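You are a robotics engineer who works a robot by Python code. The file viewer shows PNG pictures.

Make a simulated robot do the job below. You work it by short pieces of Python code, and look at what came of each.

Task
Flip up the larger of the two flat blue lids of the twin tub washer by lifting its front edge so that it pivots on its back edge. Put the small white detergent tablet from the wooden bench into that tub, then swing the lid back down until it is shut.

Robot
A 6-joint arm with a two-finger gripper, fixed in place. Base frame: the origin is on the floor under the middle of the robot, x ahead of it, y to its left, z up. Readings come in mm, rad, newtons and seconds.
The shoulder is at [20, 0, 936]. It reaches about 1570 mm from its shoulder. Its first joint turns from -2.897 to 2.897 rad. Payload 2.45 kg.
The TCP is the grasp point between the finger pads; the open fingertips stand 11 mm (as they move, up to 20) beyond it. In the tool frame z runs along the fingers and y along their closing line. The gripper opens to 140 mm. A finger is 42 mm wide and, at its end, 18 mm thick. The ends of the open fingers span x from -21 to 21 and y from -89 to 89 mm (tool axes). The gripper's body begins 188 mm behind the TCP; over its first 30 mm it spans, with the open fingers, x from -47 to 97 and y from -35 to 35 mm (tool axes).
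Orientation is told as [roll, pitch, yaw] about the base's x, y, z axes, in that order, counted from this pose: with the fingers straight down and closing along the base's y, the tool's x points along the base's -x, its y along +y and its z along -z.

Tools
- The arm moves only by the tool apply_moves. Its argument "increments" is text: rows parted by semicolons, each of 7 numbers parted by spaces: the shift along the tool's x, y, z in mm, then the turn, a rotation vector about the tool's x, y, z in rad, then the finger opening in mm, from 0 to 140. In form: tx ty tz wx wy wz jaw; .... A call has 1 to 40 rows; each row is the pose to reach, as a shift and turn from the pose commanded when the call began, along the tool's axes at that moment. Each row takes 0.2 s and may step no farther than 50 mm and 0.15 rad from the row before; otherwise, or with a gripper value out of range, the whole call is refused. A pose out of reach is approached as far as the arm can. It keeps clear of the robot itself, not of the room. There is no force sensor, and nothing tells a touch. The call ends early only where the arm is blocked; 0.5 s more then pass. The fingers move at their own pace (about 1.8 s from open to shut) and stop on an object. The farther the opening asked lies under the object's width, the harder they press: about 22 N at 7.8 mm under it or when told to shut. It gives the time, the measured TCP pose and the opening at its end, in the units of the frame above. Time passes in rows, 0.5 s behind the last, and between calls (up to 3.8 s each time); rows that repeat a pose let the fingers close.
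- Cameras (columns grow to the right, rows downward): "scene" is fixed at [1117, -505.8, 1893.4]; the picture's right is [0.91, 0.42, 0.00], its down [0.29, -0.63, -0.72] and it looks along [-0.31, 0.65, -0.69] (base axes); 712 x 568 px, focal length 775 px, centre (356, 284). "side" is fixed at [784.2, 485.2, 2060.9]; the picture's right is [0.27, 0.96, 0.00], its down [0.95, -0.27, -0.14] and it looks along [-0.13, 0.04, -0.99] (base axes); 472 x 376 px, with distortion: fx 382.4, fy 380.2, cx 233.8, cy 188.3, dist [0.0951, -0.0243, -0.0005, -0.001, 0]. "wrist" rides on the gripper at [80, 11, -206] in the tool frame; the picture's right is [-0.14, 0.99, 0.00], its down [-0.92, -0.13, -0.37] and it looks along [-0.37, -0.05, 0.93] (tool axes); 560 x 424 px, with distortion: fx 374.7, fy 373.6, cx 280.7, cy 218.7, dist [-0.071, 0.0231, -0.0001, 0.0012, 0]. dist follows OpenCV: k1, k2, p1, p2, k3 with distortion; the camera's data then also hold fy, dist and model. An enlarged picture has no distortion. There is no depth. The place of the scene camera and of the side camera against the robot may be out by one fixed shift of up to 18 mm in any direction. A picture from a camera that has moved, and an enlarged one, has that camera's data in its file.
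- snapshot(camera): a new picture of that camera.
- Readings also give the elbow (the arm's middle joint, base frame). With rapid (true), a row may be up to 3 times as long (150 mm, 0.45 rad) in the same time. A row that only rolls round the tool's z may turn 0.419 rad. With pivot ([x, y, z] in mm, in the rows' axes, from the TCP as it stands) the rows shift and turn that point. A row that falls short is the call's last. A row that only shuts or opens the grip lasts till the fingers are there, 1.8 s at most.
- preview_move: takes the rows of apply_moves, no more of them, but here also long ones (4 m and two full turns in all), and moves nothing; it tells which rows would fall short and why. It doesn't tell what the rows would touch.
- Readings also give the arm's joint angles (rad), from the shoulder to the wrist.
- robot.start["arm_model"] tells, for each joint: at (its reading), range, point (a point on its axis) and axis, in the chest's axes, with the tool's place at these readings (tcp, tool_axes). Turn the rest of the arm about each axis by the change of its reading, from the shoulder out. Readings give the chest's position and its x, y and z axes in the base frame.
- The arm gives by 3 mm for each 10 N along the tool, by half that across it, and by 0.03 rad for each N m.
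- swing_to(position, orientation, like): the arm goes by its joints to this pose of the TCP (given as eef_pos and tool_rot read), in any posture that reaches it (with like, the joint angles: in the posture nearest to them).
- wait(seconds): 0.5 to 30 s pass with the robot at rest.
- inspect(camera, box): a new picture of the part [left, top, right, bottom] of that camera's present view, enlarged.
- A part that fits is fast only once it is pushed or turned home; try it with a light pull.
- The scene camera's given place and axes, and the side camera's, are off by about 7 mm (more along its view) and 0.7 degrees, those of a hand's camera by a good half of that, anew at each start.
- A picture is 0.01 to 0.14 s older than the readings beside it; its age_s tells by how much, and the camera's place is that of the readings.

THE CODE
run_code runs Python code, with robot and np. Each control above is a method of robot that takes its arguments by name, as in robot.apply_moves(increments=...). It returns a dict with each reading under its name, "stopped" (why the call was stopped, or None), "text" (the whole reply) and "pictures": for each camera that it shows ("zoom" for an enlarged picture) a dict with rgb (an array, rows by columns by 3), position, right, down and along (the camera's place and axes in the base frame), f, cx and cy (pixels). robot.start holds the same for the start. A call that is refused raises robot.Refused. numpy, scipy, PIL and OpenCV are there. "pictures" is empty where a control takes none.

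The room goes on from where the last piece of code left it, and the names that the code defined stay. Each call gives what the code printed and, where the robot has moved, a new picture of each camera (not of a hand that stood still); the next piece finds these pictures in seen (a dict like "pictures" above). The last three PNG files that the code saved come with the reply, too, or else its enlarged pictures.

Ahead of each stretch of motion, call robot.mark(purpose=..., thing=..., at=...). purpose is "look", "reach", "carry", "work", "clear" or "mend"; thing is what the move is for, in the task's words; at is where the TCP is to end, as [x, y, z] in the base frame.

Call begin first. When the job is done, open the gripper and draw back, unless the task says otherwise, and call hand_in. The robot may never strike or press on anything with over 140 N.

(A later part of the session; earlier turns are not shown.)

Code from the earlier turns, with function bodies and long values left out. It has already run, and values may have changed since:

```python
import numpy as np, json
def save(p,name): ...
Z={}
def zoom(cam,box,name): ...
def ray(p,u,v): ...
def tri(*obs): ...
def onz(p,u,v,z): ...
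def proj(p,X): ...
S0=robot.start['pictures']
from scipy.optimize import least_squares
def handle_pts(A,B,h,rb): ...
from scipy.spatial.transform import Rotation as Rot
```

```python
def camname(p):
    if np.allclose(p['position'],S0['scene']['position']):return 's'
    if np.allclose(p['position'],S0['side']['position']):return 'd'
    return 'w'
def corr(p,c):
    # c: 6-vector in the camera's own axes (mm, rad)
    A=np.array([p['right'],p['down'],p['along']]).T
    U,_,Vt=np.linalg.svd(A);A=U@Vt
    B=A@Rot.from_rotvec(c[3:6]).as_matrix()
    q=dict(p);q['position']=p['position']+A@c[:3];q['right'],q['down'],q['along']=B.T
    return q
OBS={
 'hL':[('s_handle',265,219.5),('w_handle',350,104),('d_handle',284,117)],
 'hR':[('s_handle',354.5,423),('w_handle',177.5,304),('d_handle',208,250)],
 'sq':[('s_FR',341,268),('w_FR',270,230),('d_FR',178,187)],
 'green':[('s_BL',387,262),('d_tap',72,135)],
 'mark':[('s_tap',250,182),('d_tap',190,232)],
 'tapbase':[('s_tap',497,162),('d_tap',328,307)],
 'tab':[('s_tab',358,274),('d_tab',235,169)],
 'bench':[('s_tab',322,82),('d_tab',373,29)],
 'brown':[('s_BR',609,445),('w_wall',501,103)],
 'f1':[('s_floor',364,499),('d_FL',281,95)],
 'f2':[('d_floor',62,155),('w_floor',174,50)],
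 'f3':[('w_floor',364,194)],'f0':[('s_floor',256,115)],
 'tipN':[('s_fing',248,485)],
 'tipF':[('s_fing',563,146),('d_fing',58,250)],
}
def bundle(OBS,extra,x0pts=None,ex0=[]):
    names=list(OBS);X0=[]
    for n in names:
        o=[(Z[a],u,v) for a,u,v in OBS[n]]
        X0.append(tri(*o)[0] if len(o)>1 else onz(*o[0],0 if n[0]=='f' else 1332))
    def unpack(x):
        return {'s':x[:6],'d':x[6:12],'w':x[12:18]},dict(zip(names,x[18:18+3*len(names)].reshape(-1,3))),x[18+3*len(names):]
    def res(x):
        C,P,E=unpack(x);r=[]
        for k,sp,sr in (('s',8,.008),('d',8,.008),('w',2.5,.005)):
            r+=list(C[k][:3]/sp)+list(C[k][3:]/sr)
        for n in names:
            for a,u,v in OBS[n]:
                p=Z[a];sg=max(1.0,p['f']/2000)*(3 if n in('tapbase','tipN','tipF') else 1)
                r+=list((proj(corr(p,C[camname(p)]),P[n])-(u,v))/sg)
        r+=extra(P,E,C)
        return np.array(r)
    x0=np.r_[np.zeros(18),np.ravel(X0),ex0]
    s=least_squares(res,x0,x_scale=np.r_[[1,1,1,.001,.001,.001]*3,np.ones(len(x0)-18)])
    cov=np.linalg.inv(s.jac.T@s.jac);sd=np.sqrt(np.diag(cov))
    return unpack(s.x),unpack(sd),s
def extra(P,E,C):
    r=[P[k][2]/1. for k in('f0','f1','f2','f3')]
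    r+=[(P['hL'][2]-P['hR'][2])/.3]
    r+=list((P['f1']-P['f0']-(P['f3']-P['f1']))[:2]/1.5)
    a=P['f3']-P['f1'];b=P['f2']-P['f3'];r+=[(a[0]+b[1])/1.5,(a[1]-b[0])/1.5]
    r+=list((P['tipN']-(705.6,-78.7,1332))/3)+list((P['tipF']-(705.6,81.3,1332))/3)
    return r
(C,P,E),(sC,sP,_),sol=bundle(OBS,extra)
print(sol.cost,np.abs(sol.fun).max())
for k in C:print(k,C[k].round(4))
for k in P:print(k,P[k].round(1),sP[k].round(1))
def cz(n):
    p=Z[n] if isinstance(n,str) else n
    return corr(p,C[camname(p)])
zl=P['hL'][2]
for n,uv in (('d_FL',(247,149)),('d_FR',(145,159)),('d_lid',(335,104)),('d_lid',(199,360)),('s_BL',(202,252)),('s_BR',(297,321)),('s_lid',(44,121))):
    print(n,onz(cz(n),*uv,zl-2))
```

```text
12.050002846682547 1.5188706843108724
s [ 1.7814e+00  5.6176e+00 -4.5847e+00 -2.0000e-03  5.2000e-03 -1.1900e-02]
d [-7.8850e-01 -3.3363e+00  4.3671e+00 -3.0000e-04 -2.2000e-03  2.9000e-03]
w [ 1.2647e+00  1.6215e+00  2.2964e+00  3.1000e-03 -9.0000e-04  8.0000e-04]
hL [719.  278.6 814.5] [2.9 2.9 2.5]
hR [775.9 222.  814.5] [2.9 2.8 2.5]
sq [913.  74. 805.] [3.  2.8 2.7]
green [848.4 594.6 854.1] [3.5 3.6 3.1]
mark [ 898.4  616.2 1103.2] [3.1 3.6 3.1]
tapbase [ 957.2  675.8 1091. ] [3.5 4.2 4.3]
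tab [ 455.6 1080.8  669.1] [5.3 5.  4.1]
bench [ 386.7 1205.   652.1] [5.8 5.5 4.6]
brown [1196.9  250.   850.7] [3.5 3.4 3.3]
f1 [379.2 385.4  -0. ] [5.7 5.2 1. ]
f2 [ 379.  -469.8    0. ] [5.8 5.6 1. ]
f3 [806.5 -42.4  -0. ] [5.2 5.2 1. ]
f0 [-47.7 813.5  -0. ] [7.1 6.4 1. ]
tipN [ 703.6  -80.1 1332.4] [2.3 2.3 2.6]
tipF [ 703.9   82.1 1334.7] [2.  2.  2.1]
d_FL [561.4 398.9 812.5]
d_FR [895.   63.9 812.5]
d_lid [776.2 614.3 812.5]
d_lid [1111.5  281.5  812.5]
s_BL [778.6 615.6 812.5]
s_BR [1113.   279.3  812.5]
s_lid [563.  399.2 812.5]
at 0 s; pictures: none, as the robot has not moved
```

```python
YAW=np.radians(44.9)
Dv=np.array([np.cos(YAW),np.sin(YAW),0]);Lv=np.array([-np.sin(YAW),np.cos(YAW),0]);Zv=np.array([0,0,1.])
W=np.array([Dv,Lv,Zv]).T
def w2b(d,l,z):return W@np.array([d,l,z],float)
def b2w(p):return (W.T@np.array(p,float)).round(1)
R0=np.diag([-1.,1,-1])
def ori(phi,yaw=YAW,roll=0):return Rot.from_euler('xyz',[roll,-np.radians(phi),yaw]).as_matrix()@R0
def rpy2R(r):return Rot.from_euler('xyz',r).as_matrix()@R0
AM=robot.start['arm_model'];q0=np.array(AM['at']);CH=np.array([0,0,935.])
def fk(q):
    T=np.eye(4);pts=[]
    for i in range(7):
        a=np.array(AM['axis'][i]);p=np.array(AM['point'][i])
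        pts.append((T@np.r_[p,1])[:3]+CH)
        if np.linalg.norm(a)<.5:continue
        R=Rot.from_rotvec(a/np.linalg.norm(a)*(q[i]-q0[i])).as_matrix()
        M=np.eye(4);M[:3,:3]=R;M[:3,3]=p-R@p;T=T@M
    return (T@np.r_[AM['tcp'],1])[:3]+CH,T[:3,:3]@np.array(AM['tool_axes']).T,pts
def ik(p,R,qi):
    idx=[0,1,3,4,5,6]
    def f(x):
        q=np.zeros(7);q[idx]=x;pp,RR,_=fk(q)
        return np.r_[pp-p,300*Rot.from_matrix(RR@R.T).as_rotvec()]
    s=least_squares(f,np.array(qi)[idx]);q=np.zeros(7);q[idx]=s.x;return q
cmd={'p':np.array([691.6,0.8,1334.1]),'R':R0.copy(),'g':140.,'q':q0.copy()}
def rows(path):
    out=[];pp,Rp=cmd['p'],cmd['R']
    for p,R,g in path:
        assert np.linalg.norm(p-pp)<49.5 and Rot.from_matrix(Rp.T@R).magnitude()<.149,(np.linalg.norm(p-pp),Rot.from_matrix(Rp.T@R).magnitude())
        pp,Rp=p,R
        t=cmd['R'].T@(p-cmd['p']);w=Rot.from_matrix(cmd['R'].T@R).as_rotvec()
        out.append('%.2f %.2f %.2f %.5f %.5f %.5f %.1f'%(*t,*w,g))
    return '; '.join(out)
def go(path):
    r=robot.apply_moves(increments=rows(path))
    cmd['p'],cmd['R'],cmd['g']=np.array(path[-1][0]),path[-1][1],path[-1][2];cmd['q']=np.array(r['joint angles'])
    print('stopped',r['stopped'],'t',r['time'],'pos',r['eef_pos'],'w',b2w(r['eef_pos']),'err(w)',b2w(np.array(r['eef_pos'])-cmd['p']),
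      'roterr',Rot.from_matrix(cmd['R'].T@rpy2R(r['tool_rot'])).as_rotvec().round(4),'gap',r['finger_gap'],'q',r['joint angles'])
    return r
def ease(n,a=.25):
    t=np.linspace(0,1,2001);v=np.minimum(1,np.minimum(t,1-t)/a);v=np.sin(v*np.pi/2)**1.0
    s=np.cumsum(v);s/=s[-1];return np.interp(np.arange(1,n+1)/n,t,s)
def bez(P,s):
    P=[np.array(p,float) for p in P]
    while len(P)>1:P=[a+(b-a)*s for a,b in zip(P,P[1:])]
    return P[0]
def slerp(Ra,Rb,s):return Ra@Rot.from_rotvec(Rot.from_matrix(Ra.T@Rb).as_rotvec()*s).as_matrix()
def sim(path,q=None,every=1):
    q=cmd['q'] if q is None else q
    for i,(p,R,g) in enumerate(path):
        qn=ik(p,R,q);pts=fk(qn)[2]
        if i%every==0 or i==len(path)-1:print(i,b2w(p),qn.round(2),'dq',np.abs(qn-q).max().round(2),'wrist',b2w(pts[5]),'elb',b2w(pts[3]))
        q=qn
    return q
for k in P:print(k,b2w(P[k]))
HB=np.array([705.9,-350.3,814.5]);HING=np.array([981.,809.5])
def arc(th,d0,z0):
    t=np.radians(th);a,b=d0-HING[0],z0-HING[1]
    return HING[0]+a*np.cos(t)+b*np.sin(t),HING[1]-a*np.sin(t)+b*np.cos(t)
PHI0=65
G=w2b(HB[0]+1,HB[1],HB[2]+26.5);Rg=ori(PHI0);PRE=G-Rg[:,2]*80
path=[(bez([cmd['p'],PRE+np.array([0,0,120])-Rg[:,2]*40,PRE],s),slerp(R0,Rg,s),140-15*s) for s in ease(20)]
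q=sim(path)
lift=[]
for th in np.arange(0,101,5):
    d,z=arc(th,HB[0]+1,HB[2]+26.5);phi=PHI0-th if th<32 else (PHI0-32)*((100-th)/68)**2
    lift.append((w2b(d,HB[1],z),ori(phi),80))
sim(lift,q)
print(robot.preview_move(increments=rows(path))['text'])
```

```text
hL [ 705.9 -310.1  814.5]
hR [ 706.3 -390.5  814.5]
sq [ 698.9 -592.1  805. ]
green [1020.7 -177.7  854.1]
mark [1071.4 -197.7 1103.2]
tapbase [1155. -197. 1091.]
tab [1085.6  444.   669.1]
bench [1124.5  580.6  652.1]
brown [1024.3 -667.8  850.7]
f1 [540.7   5.3  -0. ]
f2 [ -63.2 -600.3    0. ]
f3 [ 541.3 -599.3   -0. ]
f0 [540.4 609.9  -0. ]
tipN [ 441.9 -553.4 1332.4]
tipF [ 556.5 -438.7 1334.7]
0 [ 492.5 -485.  1327.9] [-0.    0.1   0.    1.52  0.    1.51 -0.  ] dq 0.02 wrist [ 489.2 -483.6 1647.9] elb [  96.8  -95.8 1627.2]
1 [ 498.4 -477.6 1310.3] [-0.01  0.08  0.    1.57  0.02  1.45 -0.02] dq 0.07 wrist [ 485.5 -472.4 1630. ] elb [  89.6  -87.6 1629. ]
2 [ 507.3 -466.4 1283.4] [-0.02  0.06  0.    1.65  0.04  1.34 -0.04] dq 0.1 wrist [ 479.4 -455.8 1602.1] elb [  79.5  -76.2 1631.1]
3 [ 518.2 -453.1 1250.6] [-0.04  0.04  0.    1.74  0.06  1.22 -0.07] dq 0.13 wrist [ 471.3 -436.2 1566.7] elb [  68.6  -64.4 1633. ]
4 [ 529.7 -439.3 1215.5] [-0.05  0.02  0.    1.84  0.1   1.08 -0.12] dq 0.14 wrist [ 461.7 -416.5 1527.4] elb [  58.9  -54.4 1634.3]
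5 [ 540.9 -426.3 1181.2] [-0.06  0.    0.    1.93  0.15  0.95 -0.19] dq 0.14 wrist [ 451.6 -398.5 1487.3] elb [  52.   -47.4 1635.1]
6 [ 551.5 -414.4 1148.3] [-0.07 -0.    0.    2.01  0.21  0.81 -0.27] dq 0.14 wrist [ 441.1 -382.5 1447. ] elb [  48.2  -43.6 1635.5]
7 [ 561.7 -403.4 1116.8] [-0.08 -0.    0.    2.09  0.3   0.68 -0.39] dq 0.13 wrist [ 430.5 -368.8 1406.7] elb [  48.   -43.  1635.5]
8 [ 571.3 -393.5 1086.7] [-0.08  0.    0.    2.17  0.43  0.55 -0.55] dq 0.16 wrist [ 419.9 -357.1 1366.3] elb [  51.7  -45.9 1635.2]
9 [ 580.3 -384.6 1057.9] [-0.08  0.02  0.    2.23  0.63  0.45 -0.79] dq 0.24 wrist [ 409.5 -347.7 1326. ] elb [  59.5  -52.4 1634.4]
10 [ 588.9 -376.7 1030.6] [-0.08  0.04  0.    2.3   0.96  0.37 -1.15] dq 0.36 wrist [ 399.3 -340.4 1285.8] elb [  71.6  -62.9 1632.9]
11 [ 596.8 -369.9 1004.6] [-0.08  0.07  0.    2.36  1.37  0.35 -1.62] dq 0.47 wrist [ 389.5 -335.3 1245.9] elb [  88.3  -77.6 1630.1]
12 [ 604.3 -364.   980. ] [-0.07  0.11  0.    2.41  1.75  0.4  -2.06] dq 0.44 wrist [ 380.2 -332.3 1206.2] elb [ 109.1  -96.7 1625.5]
13 [ 611.2 -359.2  956.8] [-0.06  0.16  0.    2.45  2.01  0.5  -2.38] dq 0.32 wrist [ 371.5 -331.5 1167. ] elb [ 133.9 -120.5 1618.4]
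14 [ 617.6 -355.5  935. ] [-0.04  0.22  0.    2.49  2.16  0.62 -2.6 ] dq 0.22 wrist [ 363.6 -332.8 1128.3] elb [ 161.6 -148.6 1607.9]
15 [ 623.4 -352.8  914.9] [-0.03  0.28  0.    2.52  2.24  0.75 -2.76] dq 0.16 wrist [ 356.6 -336.1 1090.8] elb [ 190.7 -180.1 1593.8]
16 [ 628.1 -351.2  897.9] [-0.01  0.35  0.    2.54  2.28  0.87 -2.88] dq 0.12 wrist [ 351.1 -340.7 1057.7] elb [ 217.2 -211.  1577.4]
17 [ 631.6 -350.5  885.2] [-0.    0.4   0.    2.55  2.29  0.96 -2.96] dq 0.09 wrist [ 347.3 -345.5 1031.9] elb [ 237.8 -236.6 1562. ]
18 [ 633.7 -350.3  877.4] [ 0.01  0.43  0.    2.55  2.29  1.02 -3.  ] dq 0.06 wrist [ 345.1 -349.1 1015.6] elb [ 250.5 -253.3 1551.1]
19 [ 634.4 -350.3  874.8] [ 0.01  0.44  0.    2.55  2.29  1.03 -3.02] dq 0.02 wrist [ 344.4 -350.4 1010.1] elb [ 254.7 -259.1 1547.2]
0 [ 706.9 -350.3  841. ] [-0.09  0.53  0.    2.46  2.39  1.02 -3.03] dq 0.1 wrist [ 416.9 -350.4  976.3] elb [ 319.2 -268.8 1513.5]
1 [ 710.7 -350.3  864.8] [-0.11  0.45  0.    2.43  2.34  0.85 -2.93] dq 0.17 wrist [ 433.6 -350.4 1024.8] elb [ 286.6 -232.6 1543.8]
2 [ 716.5 -350.3  888.1] [-0.13  0.39  0.    2.38  2.24  0.69 -2.78] dq 0.17 wrist [ 454.4 -350.4 1071.7] elb [ 258.7 -200.9 1565.8]
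3 [ 724.4 -350.3  910.9] [-0.16  0.33  0.    2.32  2.08  0.54 -2.58] dq 0.2 wrist [ 479.3 -350.3 1116.6] elb [ 237.  -175.2 1580.8]
4 [ 734.2 -350.3  932.8] [-0.19  0.3   0.    2.25  1.8   0.42 -2.27] dq 0.31 wrist [ 508.  -350.3 1159.2] elb [ 222.6 -156.  1590. ]
5 [ 745.9 -350.3  953.9] [-0.22  0.28  0.    2.18  1.39  0.36 -1.83] dq 0.44 wrist [ 540.3 -350.3 1199.1] elb [ 215.9 -143.  1594.8]
6 [ 759.4 -350.3  973.8] [-0.24  0.27  0.    2.09  0.93  0.38 -1.35] dq 0.48 wrist [ 575.9 -350.3 1236. ] elb [ 216.7 -135.3 1596. ]
7 [ 774.5 -350.3  992.5] [-0.27  0.28  0.    2.    0.59  0.45 -1.  ] dq 0.35 wrist [ 613.8 -350.3 1269.2] elb [ 224.5 -132.  1594.2]
8 [ 791.3 -350.3 1009.8] [-0.3   0.3   0.    1.91  0.39  0.56 -0.78] dq 0.22 wrist [ 652.6 -350.3 1298.2] elb [ 237.8 -131.9 1589.8]
9 [ 809.5 -350.3 1025.6] [-0.32  0.33  0.    1.82  0.27  0.67 -0.64] dq 0.14 wrist [ 691.7 -350.3 1323.2] elb [ 255.4 -133.8 1583.1]
10 [ 828.9 -350.3 1039.7] [-0.35  0.36  0.    1.73  0.19  0.78 -0.55] dq 0.11 wrist [ 730.9 -350.3 1344.3] elb [ 276.5 -137.1 1574.3]
11 [ 849.6 -350.3 1052.1] [-0.37  0.39  0.    1.64  0.13  0.88 -0.49] dq 0.1 wrist [ 769.7 -350.3 1362. ] elb [ 300.  -141.3 1563.3]
12 [ 871.2 -350.3 1062.6] [-0.38  0.43  0.    1.54  0.09  0.98 -0.45] dq 0.1 wrist [ 807.9 -350.3 1376.3] elb [ 325.4 -145.9 1550.1]
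13 [ 893.7 -350.3 1071.2] [-0.4   0.48  0.    1.45  0.06  1.07 -0.41] dq 0.09 wrist [ 845.1 -350.3 1387.5] elb [ 351.9 -150.7 1534.9]
14 [ 916.9 -350.3 1077.8] [-0.41  0.52  0.    1.36  0.04  1.16 -0.39] dq 0.09 wrist [ 881.1 -350.3 1395.8] elb [ 379.  -155.6 1517.6]
15 [ 940.5 -350.3 1082.4] [-0.43  0.57  0.    1.26  0.03  1.23 -0.37] dq 0.09 wrist [ 915.6 -350.3 1401.4] elb [ 406.3 -160.4 1498.4]
16 [ 964.4 -350.3 1084.9] [-0.44  0.62  0.    1.17  0.02  1.3  -0.35] dq 0.09 wrist [ 948.5 -350.3 1404.5] elb [ 433.5 -165.  1477.2]
17 [ 988.5 -350.3 1085.3] [-0.45  0.67  0.    1.08  0.01  1.37 -0.34] dq 0.09 wrist [ 979.5 -350.3 1405.2] elb [ 460.2 -169.4 1454.1]
18 [1012.5 -350.3 1083.6] [-0.46  0.72  0.    0.98  0.    1.43 -0.33] dq 0.09 wrist [1008.5 -350.3 1403.6] elb [ 486.1 -173.7 1429.3]
19 [1036.3 -350.3 1079.8] [-0.47  0.77  0.    0.89  0.    1.47 -0.32] dq 0.09 wrist [1035.3 -350.3 1399.8] elb [ 510.9 -177.6 1403. ]
20 [1059.6 -350.3 1074. ] [-0.47  0.82  0.    0.8   0.    1.52 -0.31] dq 0.09 wrist [1059.6 -350.3 1394. ] elb [ 534.3 -181.4 1375.4]
every row is in reach
at 0 s; pictures: scene, wrist, side
```

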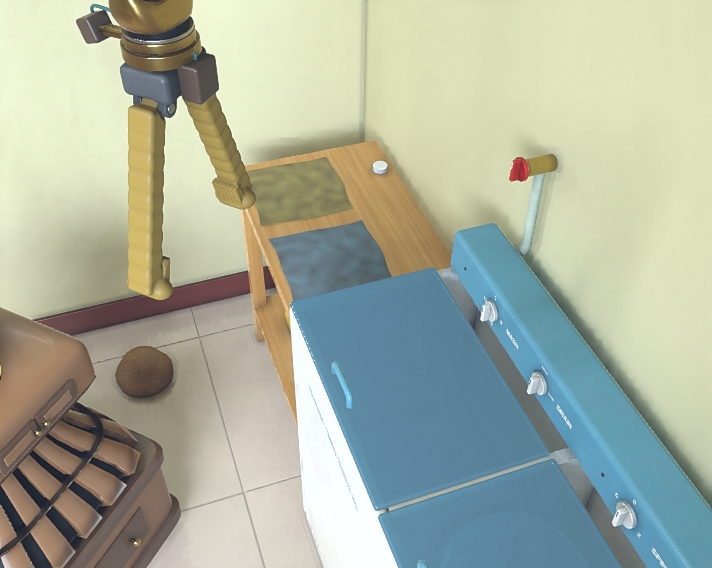

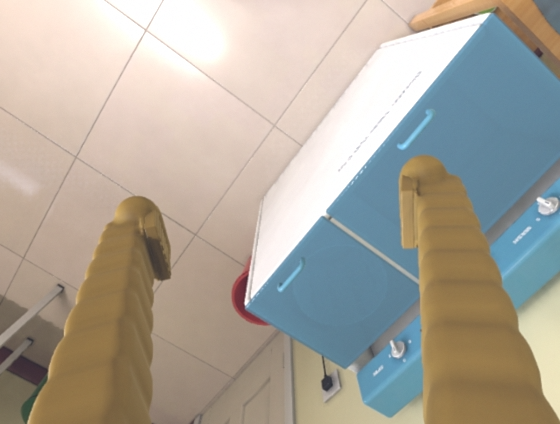

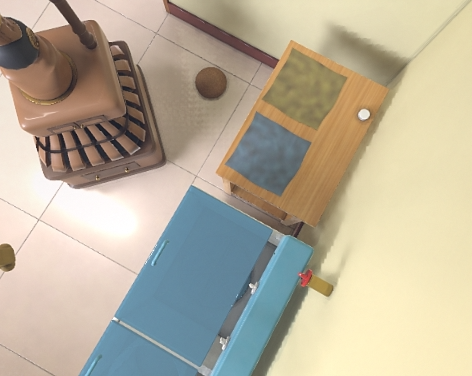

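```python
PHI0=50
G=w2b(HB[0]+2,HB[1],HB[2]+26.5);Rg=ori(PHI0);PRE=G-Rg[:,2]*75
path=[(bez([cmd['p'],PRE+np.array([0,0,120])-Rg[:,2]*30,PRE],s),slerp(R0,Rg,s),140-16*s) for s in ease(20)]
q=sim(path)
def phi_of(th,thE=100,phiE=0):
    t1=2*(PHI0-phiE)-thE
    t1=max(t1,0)
    return PHI0-th if th<t1 else phiE+(PHI0-t1-phiE)*((thE-th)/(thE-t1))**2
lift=[]
for th in np.arange(0,101,5):
    d,z=arc(th,HB[0]+2,HB[2]+26.5)
    lift.append((w2b(d,HB[1],z),ori(phi_of(th)),80))
sim(lift,q)
print(robot.preview_move(increments=rows(path))['text'])
```

```text
0 [ 493.1 -485.  1328.2] [-0.01  0.1   0.    1.52  0.    1.51 -0.  ] dq 0.02 wrist [ 490.5 -483.9 1648.2] elb [  97.7  -96.6 1627. ]
1 [ 500.5 -477.6 1311.5] [-0.02  0.09  0.    1.56  0.01  1.46 -0.01] dq 0.06 wrist [ 490.6 -473.6 1631.3] elb [  93.2  -90.4 1628.3]
2 [ 511.8 -466.4 1286. ] [-0.03  0.07  0.    1.63  0.03  1.37 -0.03] dq 0.09 wrist [ 490.3 -458.2 1605.2] elb [  86.9  -82.1 1629.8]
3 [ 525.3 -453.1 1254.8] [-0.05  0.06  0.    1.71  0.05  1.27 -0.06] dq 0.11 wrist [ 489.1 -440.2 1572.5] elb [  80.4  -73.6 1631.2]
4 [ 539.5 -439.3 1221.3] [-0.07  0.05  0.    1.79  0.07  1.15 -0.1 ] dq 0.12 wrist [ 486.9 -421.9 1536.5] elb [  75.2  -66.8 1632.3]
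5 [ 553.1 -426.3 1188.6] [-0.09  0.04  0.    1.86  0.1   1.03 -0.14] dq 0.12 wrist [ 483.8 -405.  1500.3] elb [  71.9  -62.2 1632.9]
6 [ 565.9 -414.4 1157.1] [-0.1   0.04  0.    1.93  0.14  0.92 -0.2 ] dq 0.12 wrist [ 479.9 -390.1 1464.3] elb [  70.9  -59.9 1633.1]
7 [ 577.8 -403.4 1126.8] [-0.12  0.04  0.    2.    0.19  0.8  -0.27] dq 0.11 wrist [ 475.3 -377.  1428.8] elb [  72.2  -59.8 1633. ]
8 [ 588.8 -393.5 1097.7] [-0.13  0.04  0.    2.06  0.25  0.69 -0.36] dq 0.11 wrist [ 470.1 -365.8 1393.6] elb [  76.   -61.8 1632.6]
9 [ 599.  -384.6 1069.9] [-0.13  0.05  0.    2.12  0.34  0.59 -0.49] dq 0.12 wrist [ 464.2 -356.5 1358.8] elb [  82.2  -65.9 1631.7]
10 [ 608.4 -376.7 1043.4] [-0.14  0.07  0.    2.18  0.47  0.49 -0.66] dq 0.17 wrist [ 457.9 -349.  1324.5] elb [  91.   -72.2 1630.3]
11 [ 616.8 -369.9 1018.1] [-0.14  0.09  0.    2.23  0.67  0.41 -0.89] dq 0.24 wrist [ 451.3 -343.5 1290.6] elb [ 102.3  -80.6 1628.2]
12 [ 624.5 -364.   994. ] [-0.14  0.11  0.    2.27  0.94  0.35 -1.21] dq 0.32 wrist [ 444.2 -339.8 1257.3] elb [ 116.   -91.3 1625.2]
13 [ 631.3 -359.2  971.2] [-0.13  0.14  0.    2.31  1.28  0.34 -1.61] dq 0.39 wrist [ 437.  -338.  1224.5] elb [ 132.  -104.4 1621. ]
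14 [ 637.2 -355.5  949.6] [-0.12  0.18  0.    2.35  1.6   0.36 -1.98] dq 0.38 wrist [ 429.5 -338.1 1192.4] elb [ 149.8 -120.  1615.5]
15 [ 642.2 -352.8  929.6] [-0.11  0.22  0.    2.38  1.84  0.43 -2.28] dq 0.3 wrist [ 422.1 -339.9 1161.4] elb [ 168.8 -137.7 1608.4]
16 [ 646.  -351.2  912.5] [-0.1   0.26  0.    2.41  1.98  0.5  -2.48] dq 0.2 wrist [ 415.3 -343.1 1134.1] elb [ 186.8 -155.7 1600.4]
17 [ 648.6 -350.5  899.7] [-0.09  0.29  0.    2.43  2.06  0.56 -2.61] dq 0.13 wrist [ 410.  -346.6 1112.9] elb [ 201.2 -171.3 1593. ]
18 [ 650.  -350.3  891.8] [-0.08  0.31  0.    2.43  2.09  0.6  -2.68] dq 0.07 wrist [ 406.5 -349.3 1099.5] elb [ 210.4 -181.8 1587.7]
19 [ 650.4 -350.3  889.2] [-0.07  0.32  0.    2.44  2.1   0.62 -2.7 ] dq 0.02 wrist [ 405.4 -350.4 1095. ] elb [ 213.6 -185.6 1585.7]
0 [ 707.9 -350.3  841. ] [-0.14  0.43  0.    2.38  2.25  0.63 -2.8 ] dq 0.15 wrist [ 462.8 -350.4 1046.8] elb [ 283.1 -215.7 1551.1]
1 [ 711.7 -350.3  864.7] [-0.16  0.38  0.    2.33  2.07  0.49 -2.59] dq 0.22 wrist [ 485.  -350.3 1090.5] elb [ 260.1 -189.8 1568.5]
2 [ 717.5 -350.3  887.9] [-0.19  0.34  0.    2.27  1.77  0.38 -2.26] dq 0.33 wrist [ 509.8 -350.3 1131.3] elb [ 243.4 -169.6 1579.9]
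3 [ 725.4 -350.3  910.6] [-0.21  0.31  0.    2.2   1.35  0.33 -1.82] dq 0.45 wrist [ 536.8 -350.3 1169.1] elb [ 233.1 -155.  1586.8]
4 [ 735.1 -350.3  932.5] [-0.24  0.3   0.    2.14  0.92  0.35 -1.37] dq 0.45 wrist [ 565.6 -350.3 1203.9] elb [ 228.9 -145.  1590.3]
5 [ 746.8 -350.3  953.5] [-0.26  0.3   0.    2.06  0.61  0.42 -1.04] dq 0.33 wrist [ 596.  -350.3 1235.7] elb [ 230.1 -138.9 1591.1]
6 [ 760.2 -350.3  973.3] [-0.28  0.3   0.    1.99  0.42  0.51 -0.83] dq 0.21 wrist [ 627.6 -350.3 1264.5] elb [ 236.2 -135.8 1589.6]
7 [ 775.4 -350.3  991.9] [-0.3   0.31  0.    1.91  0.3   0.61 -0.7 ] dq 0.14 wrist [ 660.1 -350.3 1290.5] elb [ 246.5 -135.  1586.2]
8 [ 792.  -350.3 1009.2] [-0.32  0.33  0.    1.83  0.21  0.71 -0.6 ] dq 0.1 wrist [ 693.2 -350.3 1313.5] elb [ 260.3 -136.  1580.9]
9 [ 810.2 -350.3 1024.9] [-0.34  0.36  0.    1.75  0.16  0.8  -0.54] dq 0.09 wrist [ 726.7 -350.3 1333.8] elb [ 277.  -138.1 1573.9]
10 [ 829.6 -350.3 1039. ] [-0.36  0.39  0.    1.67  0.11  0.89 -0.49] dq 0.09 wrist [ 760.3 -350.3 1351.4] elb [ 296.2 -141.2 1565. ]
11 [ 850.2 -350.3 1051.3] [-0.38  0.42  0.    1.58  0.08  0.98 -0.45] dq 0.09 wrist [ 793.9 -350.3 1366.3] elb [ 317.3 -144.8 1554.4]
12 [ 871.7 -350.3 1061.8] [-0.39  0.46  0.    1.5   0.06  1.05 -0.42] dq 0.08 wrist [ 827.2 -350.3 1378.6] elb [ 339.8 -148.8 1542. ]
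13 [ 894.1 -350.3 1070.3] [-0.41  0.5   0.    1.42  0.04  1.13 -0.4 ] dq 0.08 wrist [ 860.  -350.3 1388.5] elb [ 363.5 -153.  1527.7]
14 [ 917.2 -350.3 1076.9] [-0.42  0.54  0.    1.33  0.03  1.2  -0.38] dq 0.09 wrist [ 892.1 -350.3 1395.9] elb [ 387.9 -157.2 1511.5]
15 [ 940.7 -350.3 1081.4] [-0.43  0.58  0.    1.24  0.02  1.26 -0.36] dq 0.09 wrist [ 923.3 -350.3 1401. ] elb [ 412.8 -161.5 1493.5]
16 [ 964.6 -350.3 1083.9] [-0.44  0.63  0.    1.16  0.01  1.32 -0.35] dq 0.09 wrist [ 953.4 -350.3 1403.7] elb [ 437.8 -165.7 1473.6]
17 [ 988.6 -350.3 1084.3] [-0.45  0.67  0.    1.07  0.01  1.38 -0.34] dq 0.09 wrist [ 982.3 -350.3 1404.2] elb [ 462.7 -169.9 1451.8]
18 [1012.5 -350.3 1082.6] [-0.46  0.72  0.    0.98  0.    1.43 -0.33] dq 0.09 wrist [1009.7 -350.3 1402.6] elb [ 487.2 -173.8 1428.2]
19 [1036.2 -350.3 1078.8] [-0.47  0.77  0.    0.89  0.    1.47 -0.32] dq 0.09 wrist [1035.5 -350.3 1398.8] elb [ 511.1 -177.7 1402.8]
20 [1059.4 -350.3 1073. ] [-0.47  0.82  0.    0.8   0.    1.52 -0.31] dq 0.09 wrist [1059.4 -350.3 1393. ] elb [ 534.1 -181.3 1375.6]
every row is in reach
at 0 s; pictures: scene, wrist, side
```

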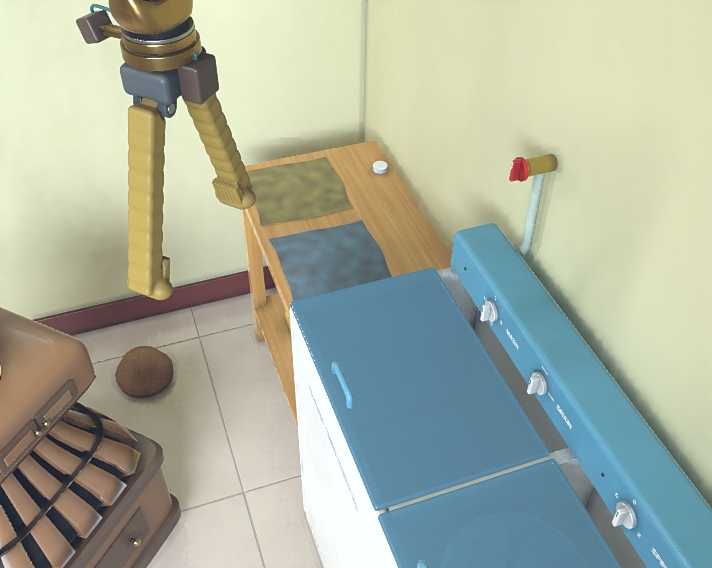

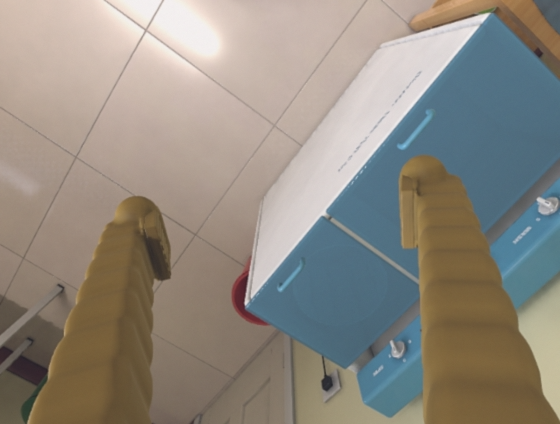

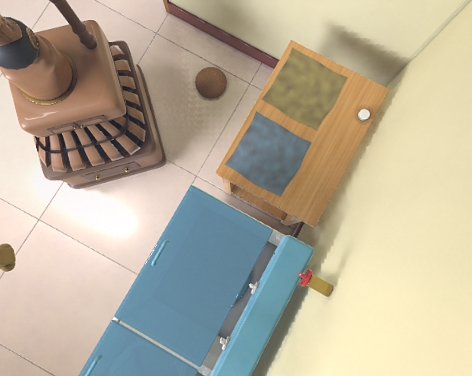

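```python
robot.mark(purpose='reach',thing='handle at the front edge of the larger blue lid',at=G.round(1).tolist())
r=go(path)
print(r['pictures'].keys())
```

```text
stopped None t 4.5 pos [710.3, 210.9, 889.3] w [ 652.  -352.   889.3] err(w) [ 1.6 -1.7  0.1] roterr [-0.0003 -0.0003 -0.0028] gap 125.2 q [-0.075, 0.319, 0.0, 2.435, 2.108, 0.618, -2.709]
dict_keys([])
at 5 s; pictures: scene, wrist, side
```

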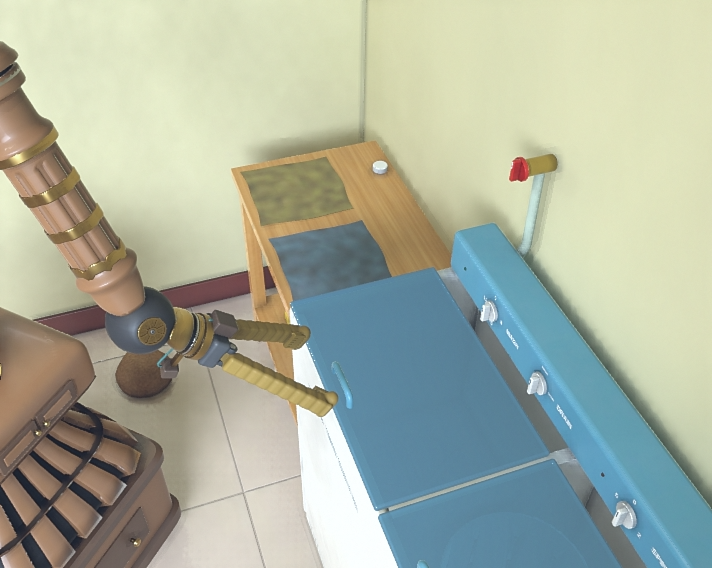

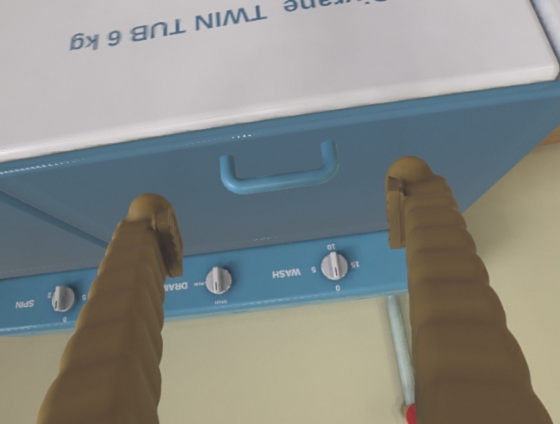

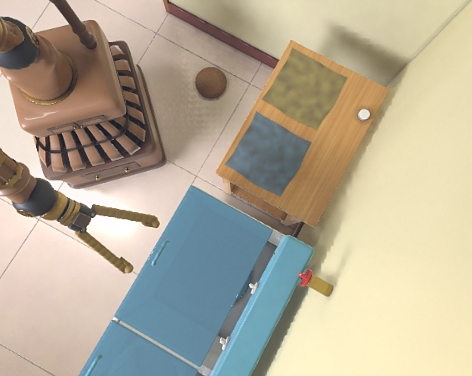

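```python
zoom('wrist',[205,110,355,223],'w2_handle')
zoom('scene',[260,305,400,425],'s2_fing')
zoom('side',[100,205,190,285],'d2_fing')
print(fk(cmd['q'])[0],cmd['p'])
```

```text
w2_handle {'position': array([553. ,  71.9, 958.2]), 'right': array([-0.638 ,  0.7632,  0.1021]), 'down': array([0.3062, 0.1297, 0.9431]), 'along': array([ 0.7066,  0.633 , -0.3163]), 'f': 1376.6, 'cx': 282.8, 'cy': 404.1, 'age_s': 0.015, 'rgb': (420, 560, 3)}
s2_fing {'position': array([1117. , -505.8, 1893.4]), 'right': array([0.9054, 0.4245, 0.    ]), 'down': array([ 0.2949, -0.6291, -0.7193]), 'along': array([-0.3053,  0.6512, -0.6948]), 'f': 3669.7, 'cx': 479.1, 'cy': -99.4, 'age_s': 0.104, 'rgb': (568, 712, 3)}
d2_fing {'position': array([ 784.2,  485.2, 2060.9]), 'right': array([0.2741, 0.9617, 0.    ]), 'down': array([ 0.9523, -0.2714, -0.1396]), 'along': array([-0.1342,  0.0383, -0.9902]), 'f': 1798.8, 'cx': 649.1, 'cy': -78.2, 'age_s': 0.094, 'rgb': (376, 472, 3)}
[709.92820548 211.54403513 888.2424885 ] [708.00409759 211.00036516 889.20907073]
at 5 s; pictures: w2_handle.png, s2_fing.png, d2_fing.png
```

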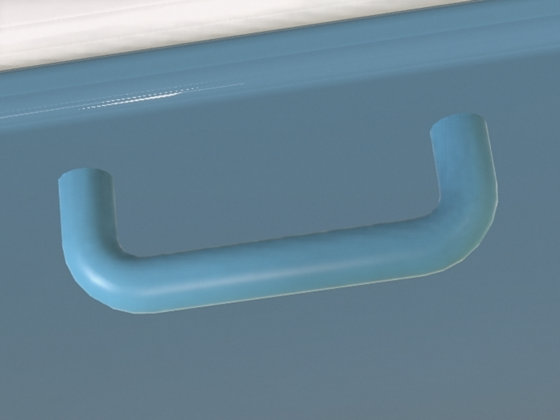

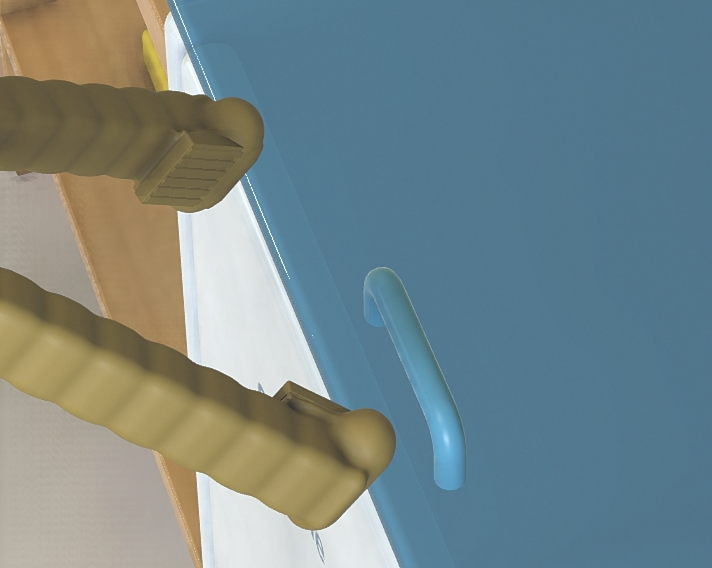

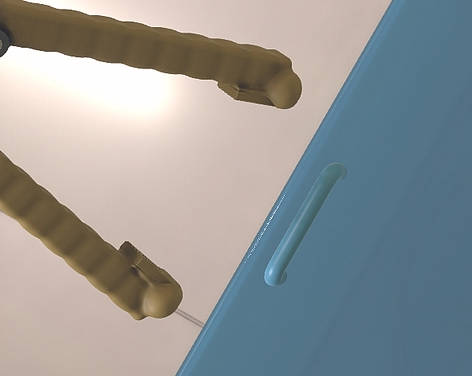

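```python
OBS['hL'].append(('w2_handle',457.5,122));OBS['hR'].append(('w2_handle',85.5,176.5))
OBS['tip2F']=[('s2_fing',233,128),('d2_fing',284,90)]
OBS['tip2N']=[('s2_fing',362,441),('d2_fing',163,298)]
pm=np.array(r['eef_pos']);Rm=rpy2R(r['tool_rot'])
def extra2(P,E,C):
    rr=extra(P,E,C)[:-6]
    rr+=list((P['tipN']-(691.6+E[0],1.3-E[1],1333.9-E[2]))/1.5)+list((P['tipF']-(691.6+E[0],1.3+E[1],1333.9-E[2]))/1.5)
    rr+=list((P['tip2F']-pm-Rm@(-E[0],E[1]-7.5,E[2]+2))/1.5)+list((P['tip2N']-pm-Rm@(-E[0],-E[1]+7.5,E[2]+2))/1.5)
    rr+=[(E[0]-13)/2,(E[1]-80)/2,(E[2]-2)/2]
    return rr
(C,P,E),(sC,sP,_),sol=bundle(OBS,extra2,ex0=[13,80,2])
print(sol.cost,np.abs(sol.fun).max(),E)
for k in C:print(k,C[k].round(4))
for k in P:print(k,b2w(P[k]),sP[k].round(1))
p=cz('w2_handle')
def ond(p,u,v,d):
    o,dd=ray(p,u,v);return b2w(o+dd*(d-o@Dv)/(dd@Dv))
dH=b2w(P['hL'])[0]
for uv in ((280,239),(288,297),(62,235),(117,228),(496,180),(440,190)):print(uv,ond(p,*uv,dH))
# pad corners of the +y finger, on its pad plane
p=cz('s2_fing')
for uv in ((190,146),(245,149),(207,203),(143,203)):
    o,dd=ray(p,*uv);o=Rm.T@(o-pm);dd=Rm.T@dd;n=np.array([0,1,-np.tan(np.radians(13))]);t=(62.5-o@n)/(dd@n);print(uv,(o+t*dd).round(1))
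```

```text
15.959946115199118 1.7684467218433664 [12.21896089 81.92975105  0.34562288]
s [ 4.6100e-01  4.9196e+00 -6.1327e+00 -3.1000e-03  6.1000e-03 -1.1100e-02]
d [ 5.0950e-01 -3.0359e+00  5.7321e+00 -9.0000e-04 -3.6000e-03  4.2000e-03]
w [-6.2060e-01  1.5582e+00  1.8147e+00  3.1000e-03 -3.0000e-04  2.1000e-03]
hL [ 705.5 -310.7  813.5] [1.1 1.4 1.3]
hR [ 706.  -391.2  813.7] [1.2 1.3 1.3]
sq [ 698.2 -593.1  804.2] [1.4 1.5 1.7]
green [1020.6 -178.9  853.4] [1.8 2.  2.1]
mark [1071.4 -198.6 1102.7] [1.8 2.  2. ]
tapbase [1155.  -198.  1090.5] [2.3 2.8 3.5]
tab [1085.7  441.6  668.7] [3.4 3.3 3.6]
bench [1124.6  577.8  651.8] [3.8 3.8 4.1]
brown [1023.7 -669.3  850.5] [1.8 2.3 2. ]
f1 [ 5.401e+02  3.400e+00 -1.000e-01] [3.2 3.3 1. ]
f2 [ -63.7 -600.5    0. ] [4.3 4.  1. ]
f3 [ 540.  -600.2   -0. ] [3.2 3.4 1. ]
f0 [540.4 607.1   0. ] [4.5 4.5 1. ]
tipN [ 441.  -554.  1333.4] [1.7 1.4 1.9]
tipF [ 556.7 -438.2 1334.3] [1.4 1.1 1.7]
tip2F [ 661.7 -275.9  897.6] [1.1 1.3 1.5]
tip2N [ 661.5 -426.   897. ] [1.1 1.2 1.5]
(280, 239) [ 705.5 -351.   834.9]
(288, 297) [ 705.5 -350.7  848.1]
(62, 235) [ 705.5 -396.8  827.2]
(117, 228) [ 705.5 -385.   827.3]
(496, 180) [ 705.5 -304.8  828. ]
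(440, 190) [ 705.5 -316.6  828.6]
(190, 146) [-13.4  56.5 -25.9]
(245, 149) [-15.1  62.8   1.2]
(207, 203) [13.9 63.8  5.8]
(143, 203) [ 17.1  56.8 -24.7]
at 5 s; pictures: none, as the robot has not moved
```

```python
cam_t=R0.T@(S0['wrist']['position']-np.array([691.6,1.3,1333.9]));print(cam_t,Rm.T@(Z['w2_handle']['position']-pm))
OFF=w2b(1.2,-1.2,-0.3)   # readings minus my record of the commanded pose
CD,CL,CZ=705.8,-350.9,832.1;XC,ZC=7.8,0.0
HING=np.array([983.,805.])
def lidpose(th,phi,xc=None,zc=None):
    d,z=arc(th,CD,CZ);R=ori(phi)
    return w2b(d,CL,z)-R@np.array([XC if xc is None else xc,0,ZC if zc is None else zc])-OFF,R
G,Rg=lidpose(0,50);print(b2w(G+OFF))
p0=cmd['p'].copy()
path=[(p0+(G-p0)*s,Rg,124-14*s) for s in ease(7,.4)]
r=go(path)
zoom('wrist',[120,110,460,300],'w3')
zoom('scene',[280,330,400,425],'s3')
zoom('side',[115,220,195,285],'d3')
```

```text
[  80.3    9.7 -206.7] [  81.80288616   12.870713   -204.82707966]
[ 710.8 -350.9  838.1]
stopped None t 6.3 pos [747.3, 252.9, 839.9] w [ 707.9 -348.4  839.9] err(w) [-1.8  1.3  1.5] roterr [-0.0001  0.0047 -0.0035] gap 109.8 q [-0.143, 0.433, 0.0, 2.379, 2.25, 0.627, -2.806]
w3 {'position': array([593.6, 111.3, 912.2]), 'right': array([-0.6374,  0.7636,  0.1039]), 'down': array([0.3108, 0.1313, 0.9414]), 'along': array([ 0.7051,  0.6323, -0.321 ]), 'f': 605.3, 'cx': 264.8, 'cy': 232.6, 'age_s': 0.03, 'rgb': (420, 560, 3)}
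s3 {'position': array([1117. , -505.8, 1893.4]), 'right': array([0.9054, 0.4245, 0.    ]), 'down': array([ 0.2949, -0.6291, -0.7193]), 'along': array([-0.3053,  0.6512, -0.6948]), 'f': 4600.0, 'cx': 450.9, 'cy': -270.8, 'age_s': 0.086, 'rgb': (568, 712, 3)}
d3 {'position': array([ 784.2,  485.2, 2060.9]), 'right': array([0.2741, 0.9617, 0.    ]), 'down': array([ 0.9523, -0.2714, -0.1396]), 'along': array([-0.1342,  0.0383, -0.9902]), 'f': 2214.6, 'cx': 687.7, 'cy': -183.2, 'age_s': 0.075, 'rgb': (376, 472, 3)}
at 6 s; pictures: scene, wrist, side, w3.png, s3.png, d3.png
```

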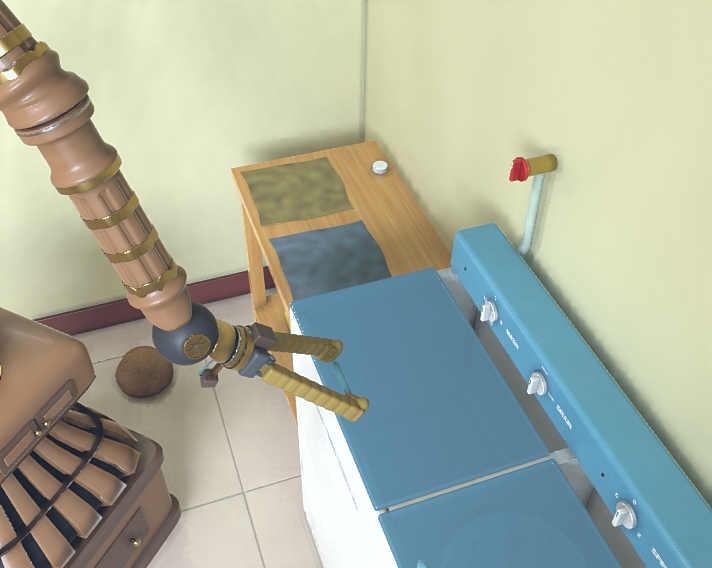

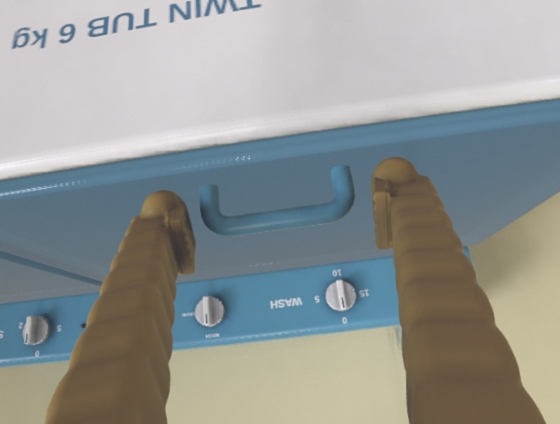

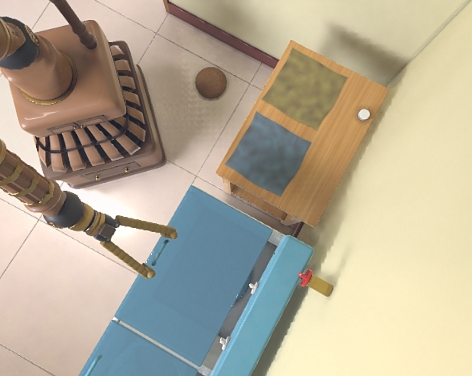

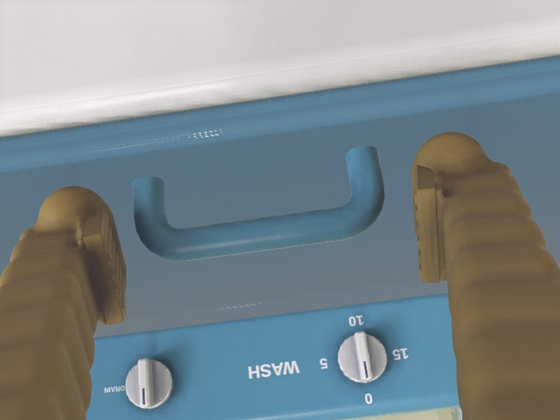

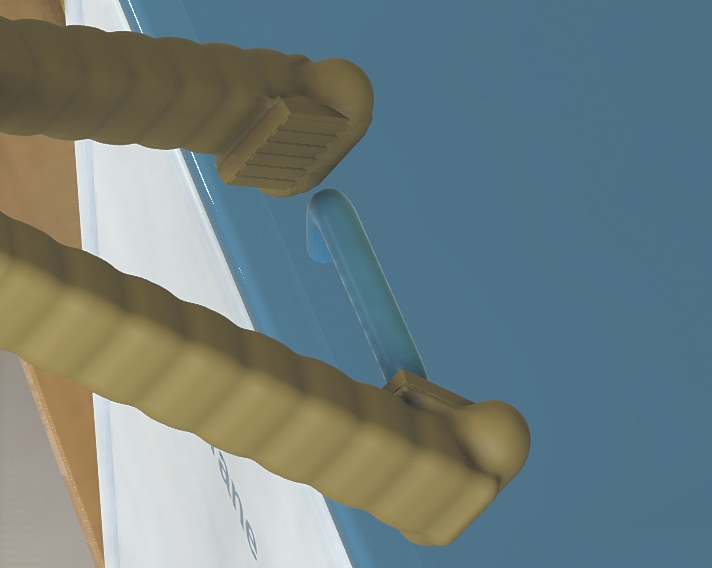

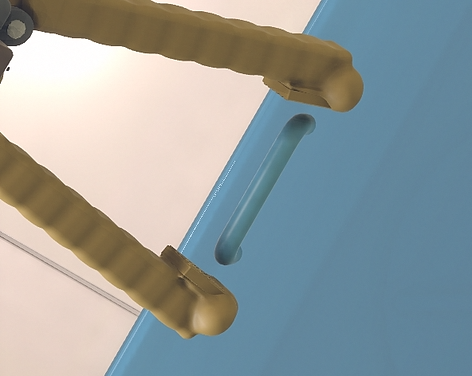

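```python
def toolframe(p):
    # tool pose from a wrist picture's (uncorrected) camera data
    A=np.array([p['right'],p['down'],p['along']]).T
    R=A@CAMR.T;U,_,Vt=np.linalg.svd(R);R=U@Vt
    return p['position']-R@CAMT,R
w0=S0['wrist'];CAMR=rpy2R(robot.start['tool_rot']).T@np.array([w0['right'],w0['down'],w0['along']]).T;CAMT=np.array([80,11,-206.])
print(CAMR.round(3))
for n in ('w_lid','w2_handle','w3'):
    t,R=toolframe(Z[n]);print(n,b2w(t),Rot.from_matrix(R@R0.T).as_euler('xyz').round(4))
t3,R3=toolframe(Z['w3']);p=cz('w3')
a=ond(p,362,150,705.5);b=ond(p,149,181,706.0);print(a,b,a-b)
mid=w2b(*((a+b)/2+[0,0,18.5]));print('contact in tool',(R3.T@(mid-t3)).round(1))
for nm,uvs in (('F',((339,93),(341,89))),('N',((490,440),(212,310)))):
    X,e=tri((cz('s3'),*uvs[0]),(cz('d3'),*uvs[1]));print(nm,b2w(X),e,(R3.T@(X-t3)).round(1))
print(b2w(fk(cmd['q'])[0]),b2w(cmd['p']))
```

```text
[[-0.138 -0.921 -0.364]
 [ 0.99  -0.127 -0.052]
 [ 0.002 -0.368  0.93 ]]
w_lid [ 489.8 -488.1 1334.7] [ 0.001 -0.001 -0.002]
w2_handle [ 651.9 -350.   887.7] [-0.004  -0.8753  0.7894]
w3 [ 708.1 -350.7  840.6] [-6.000e-04 -8.705e-01  7.866e-01]
[ 705.5 -312.8  815.9] [ 706.  -393.   816.6] [-0.5 80.2 -0.7]
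contact in tool [ 6.  -2.2  2. ]
F [ 719.  -282.2  848.8] [0.9, 0.9] [-13.4  68.4   3.1]
N [ 717.9 -417.4  847.1] [1.4, 1.4] [-11.1 -66.8   3.2]
[ 707.7 -349.   838.7] [ 709.6 -349.7  838.4]
at 6 s; pictures: none, as the robot has not moved
```

```python
OFF=w2b(-1.2,0.3,0.5);CL=-351.6
G,Rg=lidpose(0,50);print(b2w(G))
r=go([(G,Rg,104),(G,Rg,90),(G,Rg,76),(G,Rg,76)])
zoom('wrist',[150,120,430,300],'w4')
zoom('side',[115,220,195,285],'d4')
```

```text
[ 712.  -351.9  837.6]
stopped None t 8.0 pos [751.4, 252.5, 839.3] w [ 710.5 -351.5  839.3] err(w) [-1.5  0.4  1.7] roterr [-0.0036 -0.0023 -0.0021] gap 90.5 q [-0.14, 0.438, 0.0, 2.377, 2.25, 0.637, -2.808]
w4 {'position': array([595.1, 111.9, 909.5]), 'right': array([-0.6399,  0.7612,  0.1059]), 'down': array([0.3064, 0.1264, 0.9434]), 'along': array([ 0.7047,  0.6361, -0.3142]), 'f': 738.9, 'cx': 261.4, 'cy': 227.4, 'age_s': 0.018, 'rgb': (420, 560, 3)}
d4 {'position': array([ 784.2,  485.2, 2060.9]), 'right': array([0.2741, 0.9617, 0.    ]), 'down': array([ 0.9523, -0.2714, -0.1396]), 'along': array([-0.1342,  0.0383, -0.9902]), 'f': 2214.6, 'cx': 687.7, 'cy': -183.2, 'age_s': 0.097, 'rgb': (376, 472, 3)}
at 8 s; pictures: scene, wrist, side, w4.png, d4.png
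```

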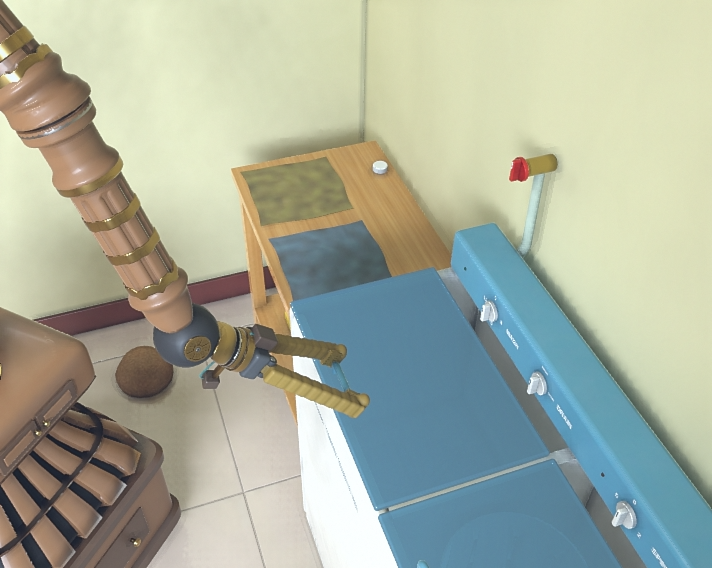

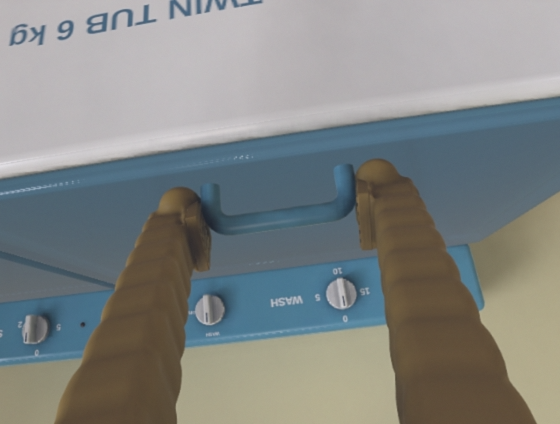

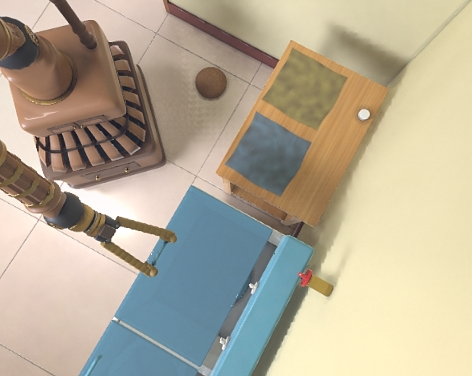

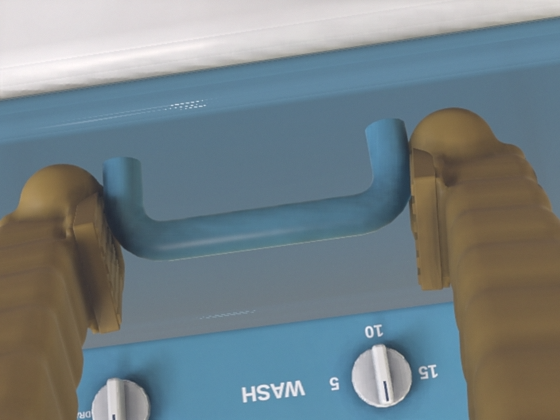

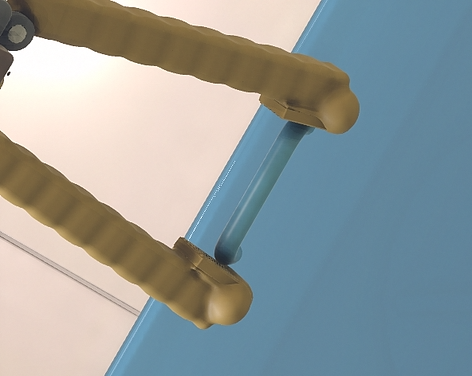

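```python
def phi_of(th):return 50-th if th<=20 else 30*(max(100-th,0)/80)**(8/3)
def lidpath(ths,g=76):return [(*lidpose(t,phi_of(t)),g) for t in ths]
robot.mark(purpose='work',thing='larger blue lid: flip it up',at=lidpose(100,0)[0].round(1).tolist())
path=lidpath(40*ease(20,.15))
r=go(path)
zoom('wrist',[150,120,430,300],'w5')
zoom('scene',[290,120,620,500],'s5')
zoom('side',[110,190,320,376],'d5')
```

```text
stopped None t 12.4 pos [809.4, 311.1, 1007.9] w [ 792.9 -351.  1007.9] err(w) [-3.9  0.9  2.6] roterr [-0.0071 -0.0029 -0.0003] gap 90.1 q [-0.333, 0.358, 0.0, 1.782, 0.159, 0.792, -0.552]
w5 {'position': array([ 713.7,  227.7, 1190.3]), 'right': array([-0.6075,  0.7933,  0.0411]), 'down': array([0.6618, 0.4768, 0.5785]), 'along': array([ 0.4393,  0.3785, -0.8147]), 'f': 738.9, 'cx': 261.4, 'cy': 227.4, 'age_s': 0.047, 'rgb': (420, 560, 3)}
s5 {'position': array([1117. , -505.8, 1893.4]), 'right': array([0.9054, 0.4245, 0.    ]), 'down': array([ 0.2949, -0.6291, -0.7193]), 'along': array([-0.3053,  0.6512, -0.6948]), 'f': 1158.8, 'cx': 208.0, 'cy': 245.1, 'age_s': 0.07, 'rgb': (568, 712, 3)}
d5 {'position': array([ 784.2,  485.2, 2060.9]), 'right': array([0.2741, 0.9617, 0.    ]), 'down': array([ 0.9523, -0.2714, -0.1396]), 'along': array([-0.1342,  0.0383, -0.9902]), 'f': 785.3, 'cx': 273.5, 'cy': -3.7, 'age_s': 0.126, 'rgb': (376, 472, 3)}
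at 12 s; pictures: scene, wrist, side, w5.png, s5.png, d5.png
```

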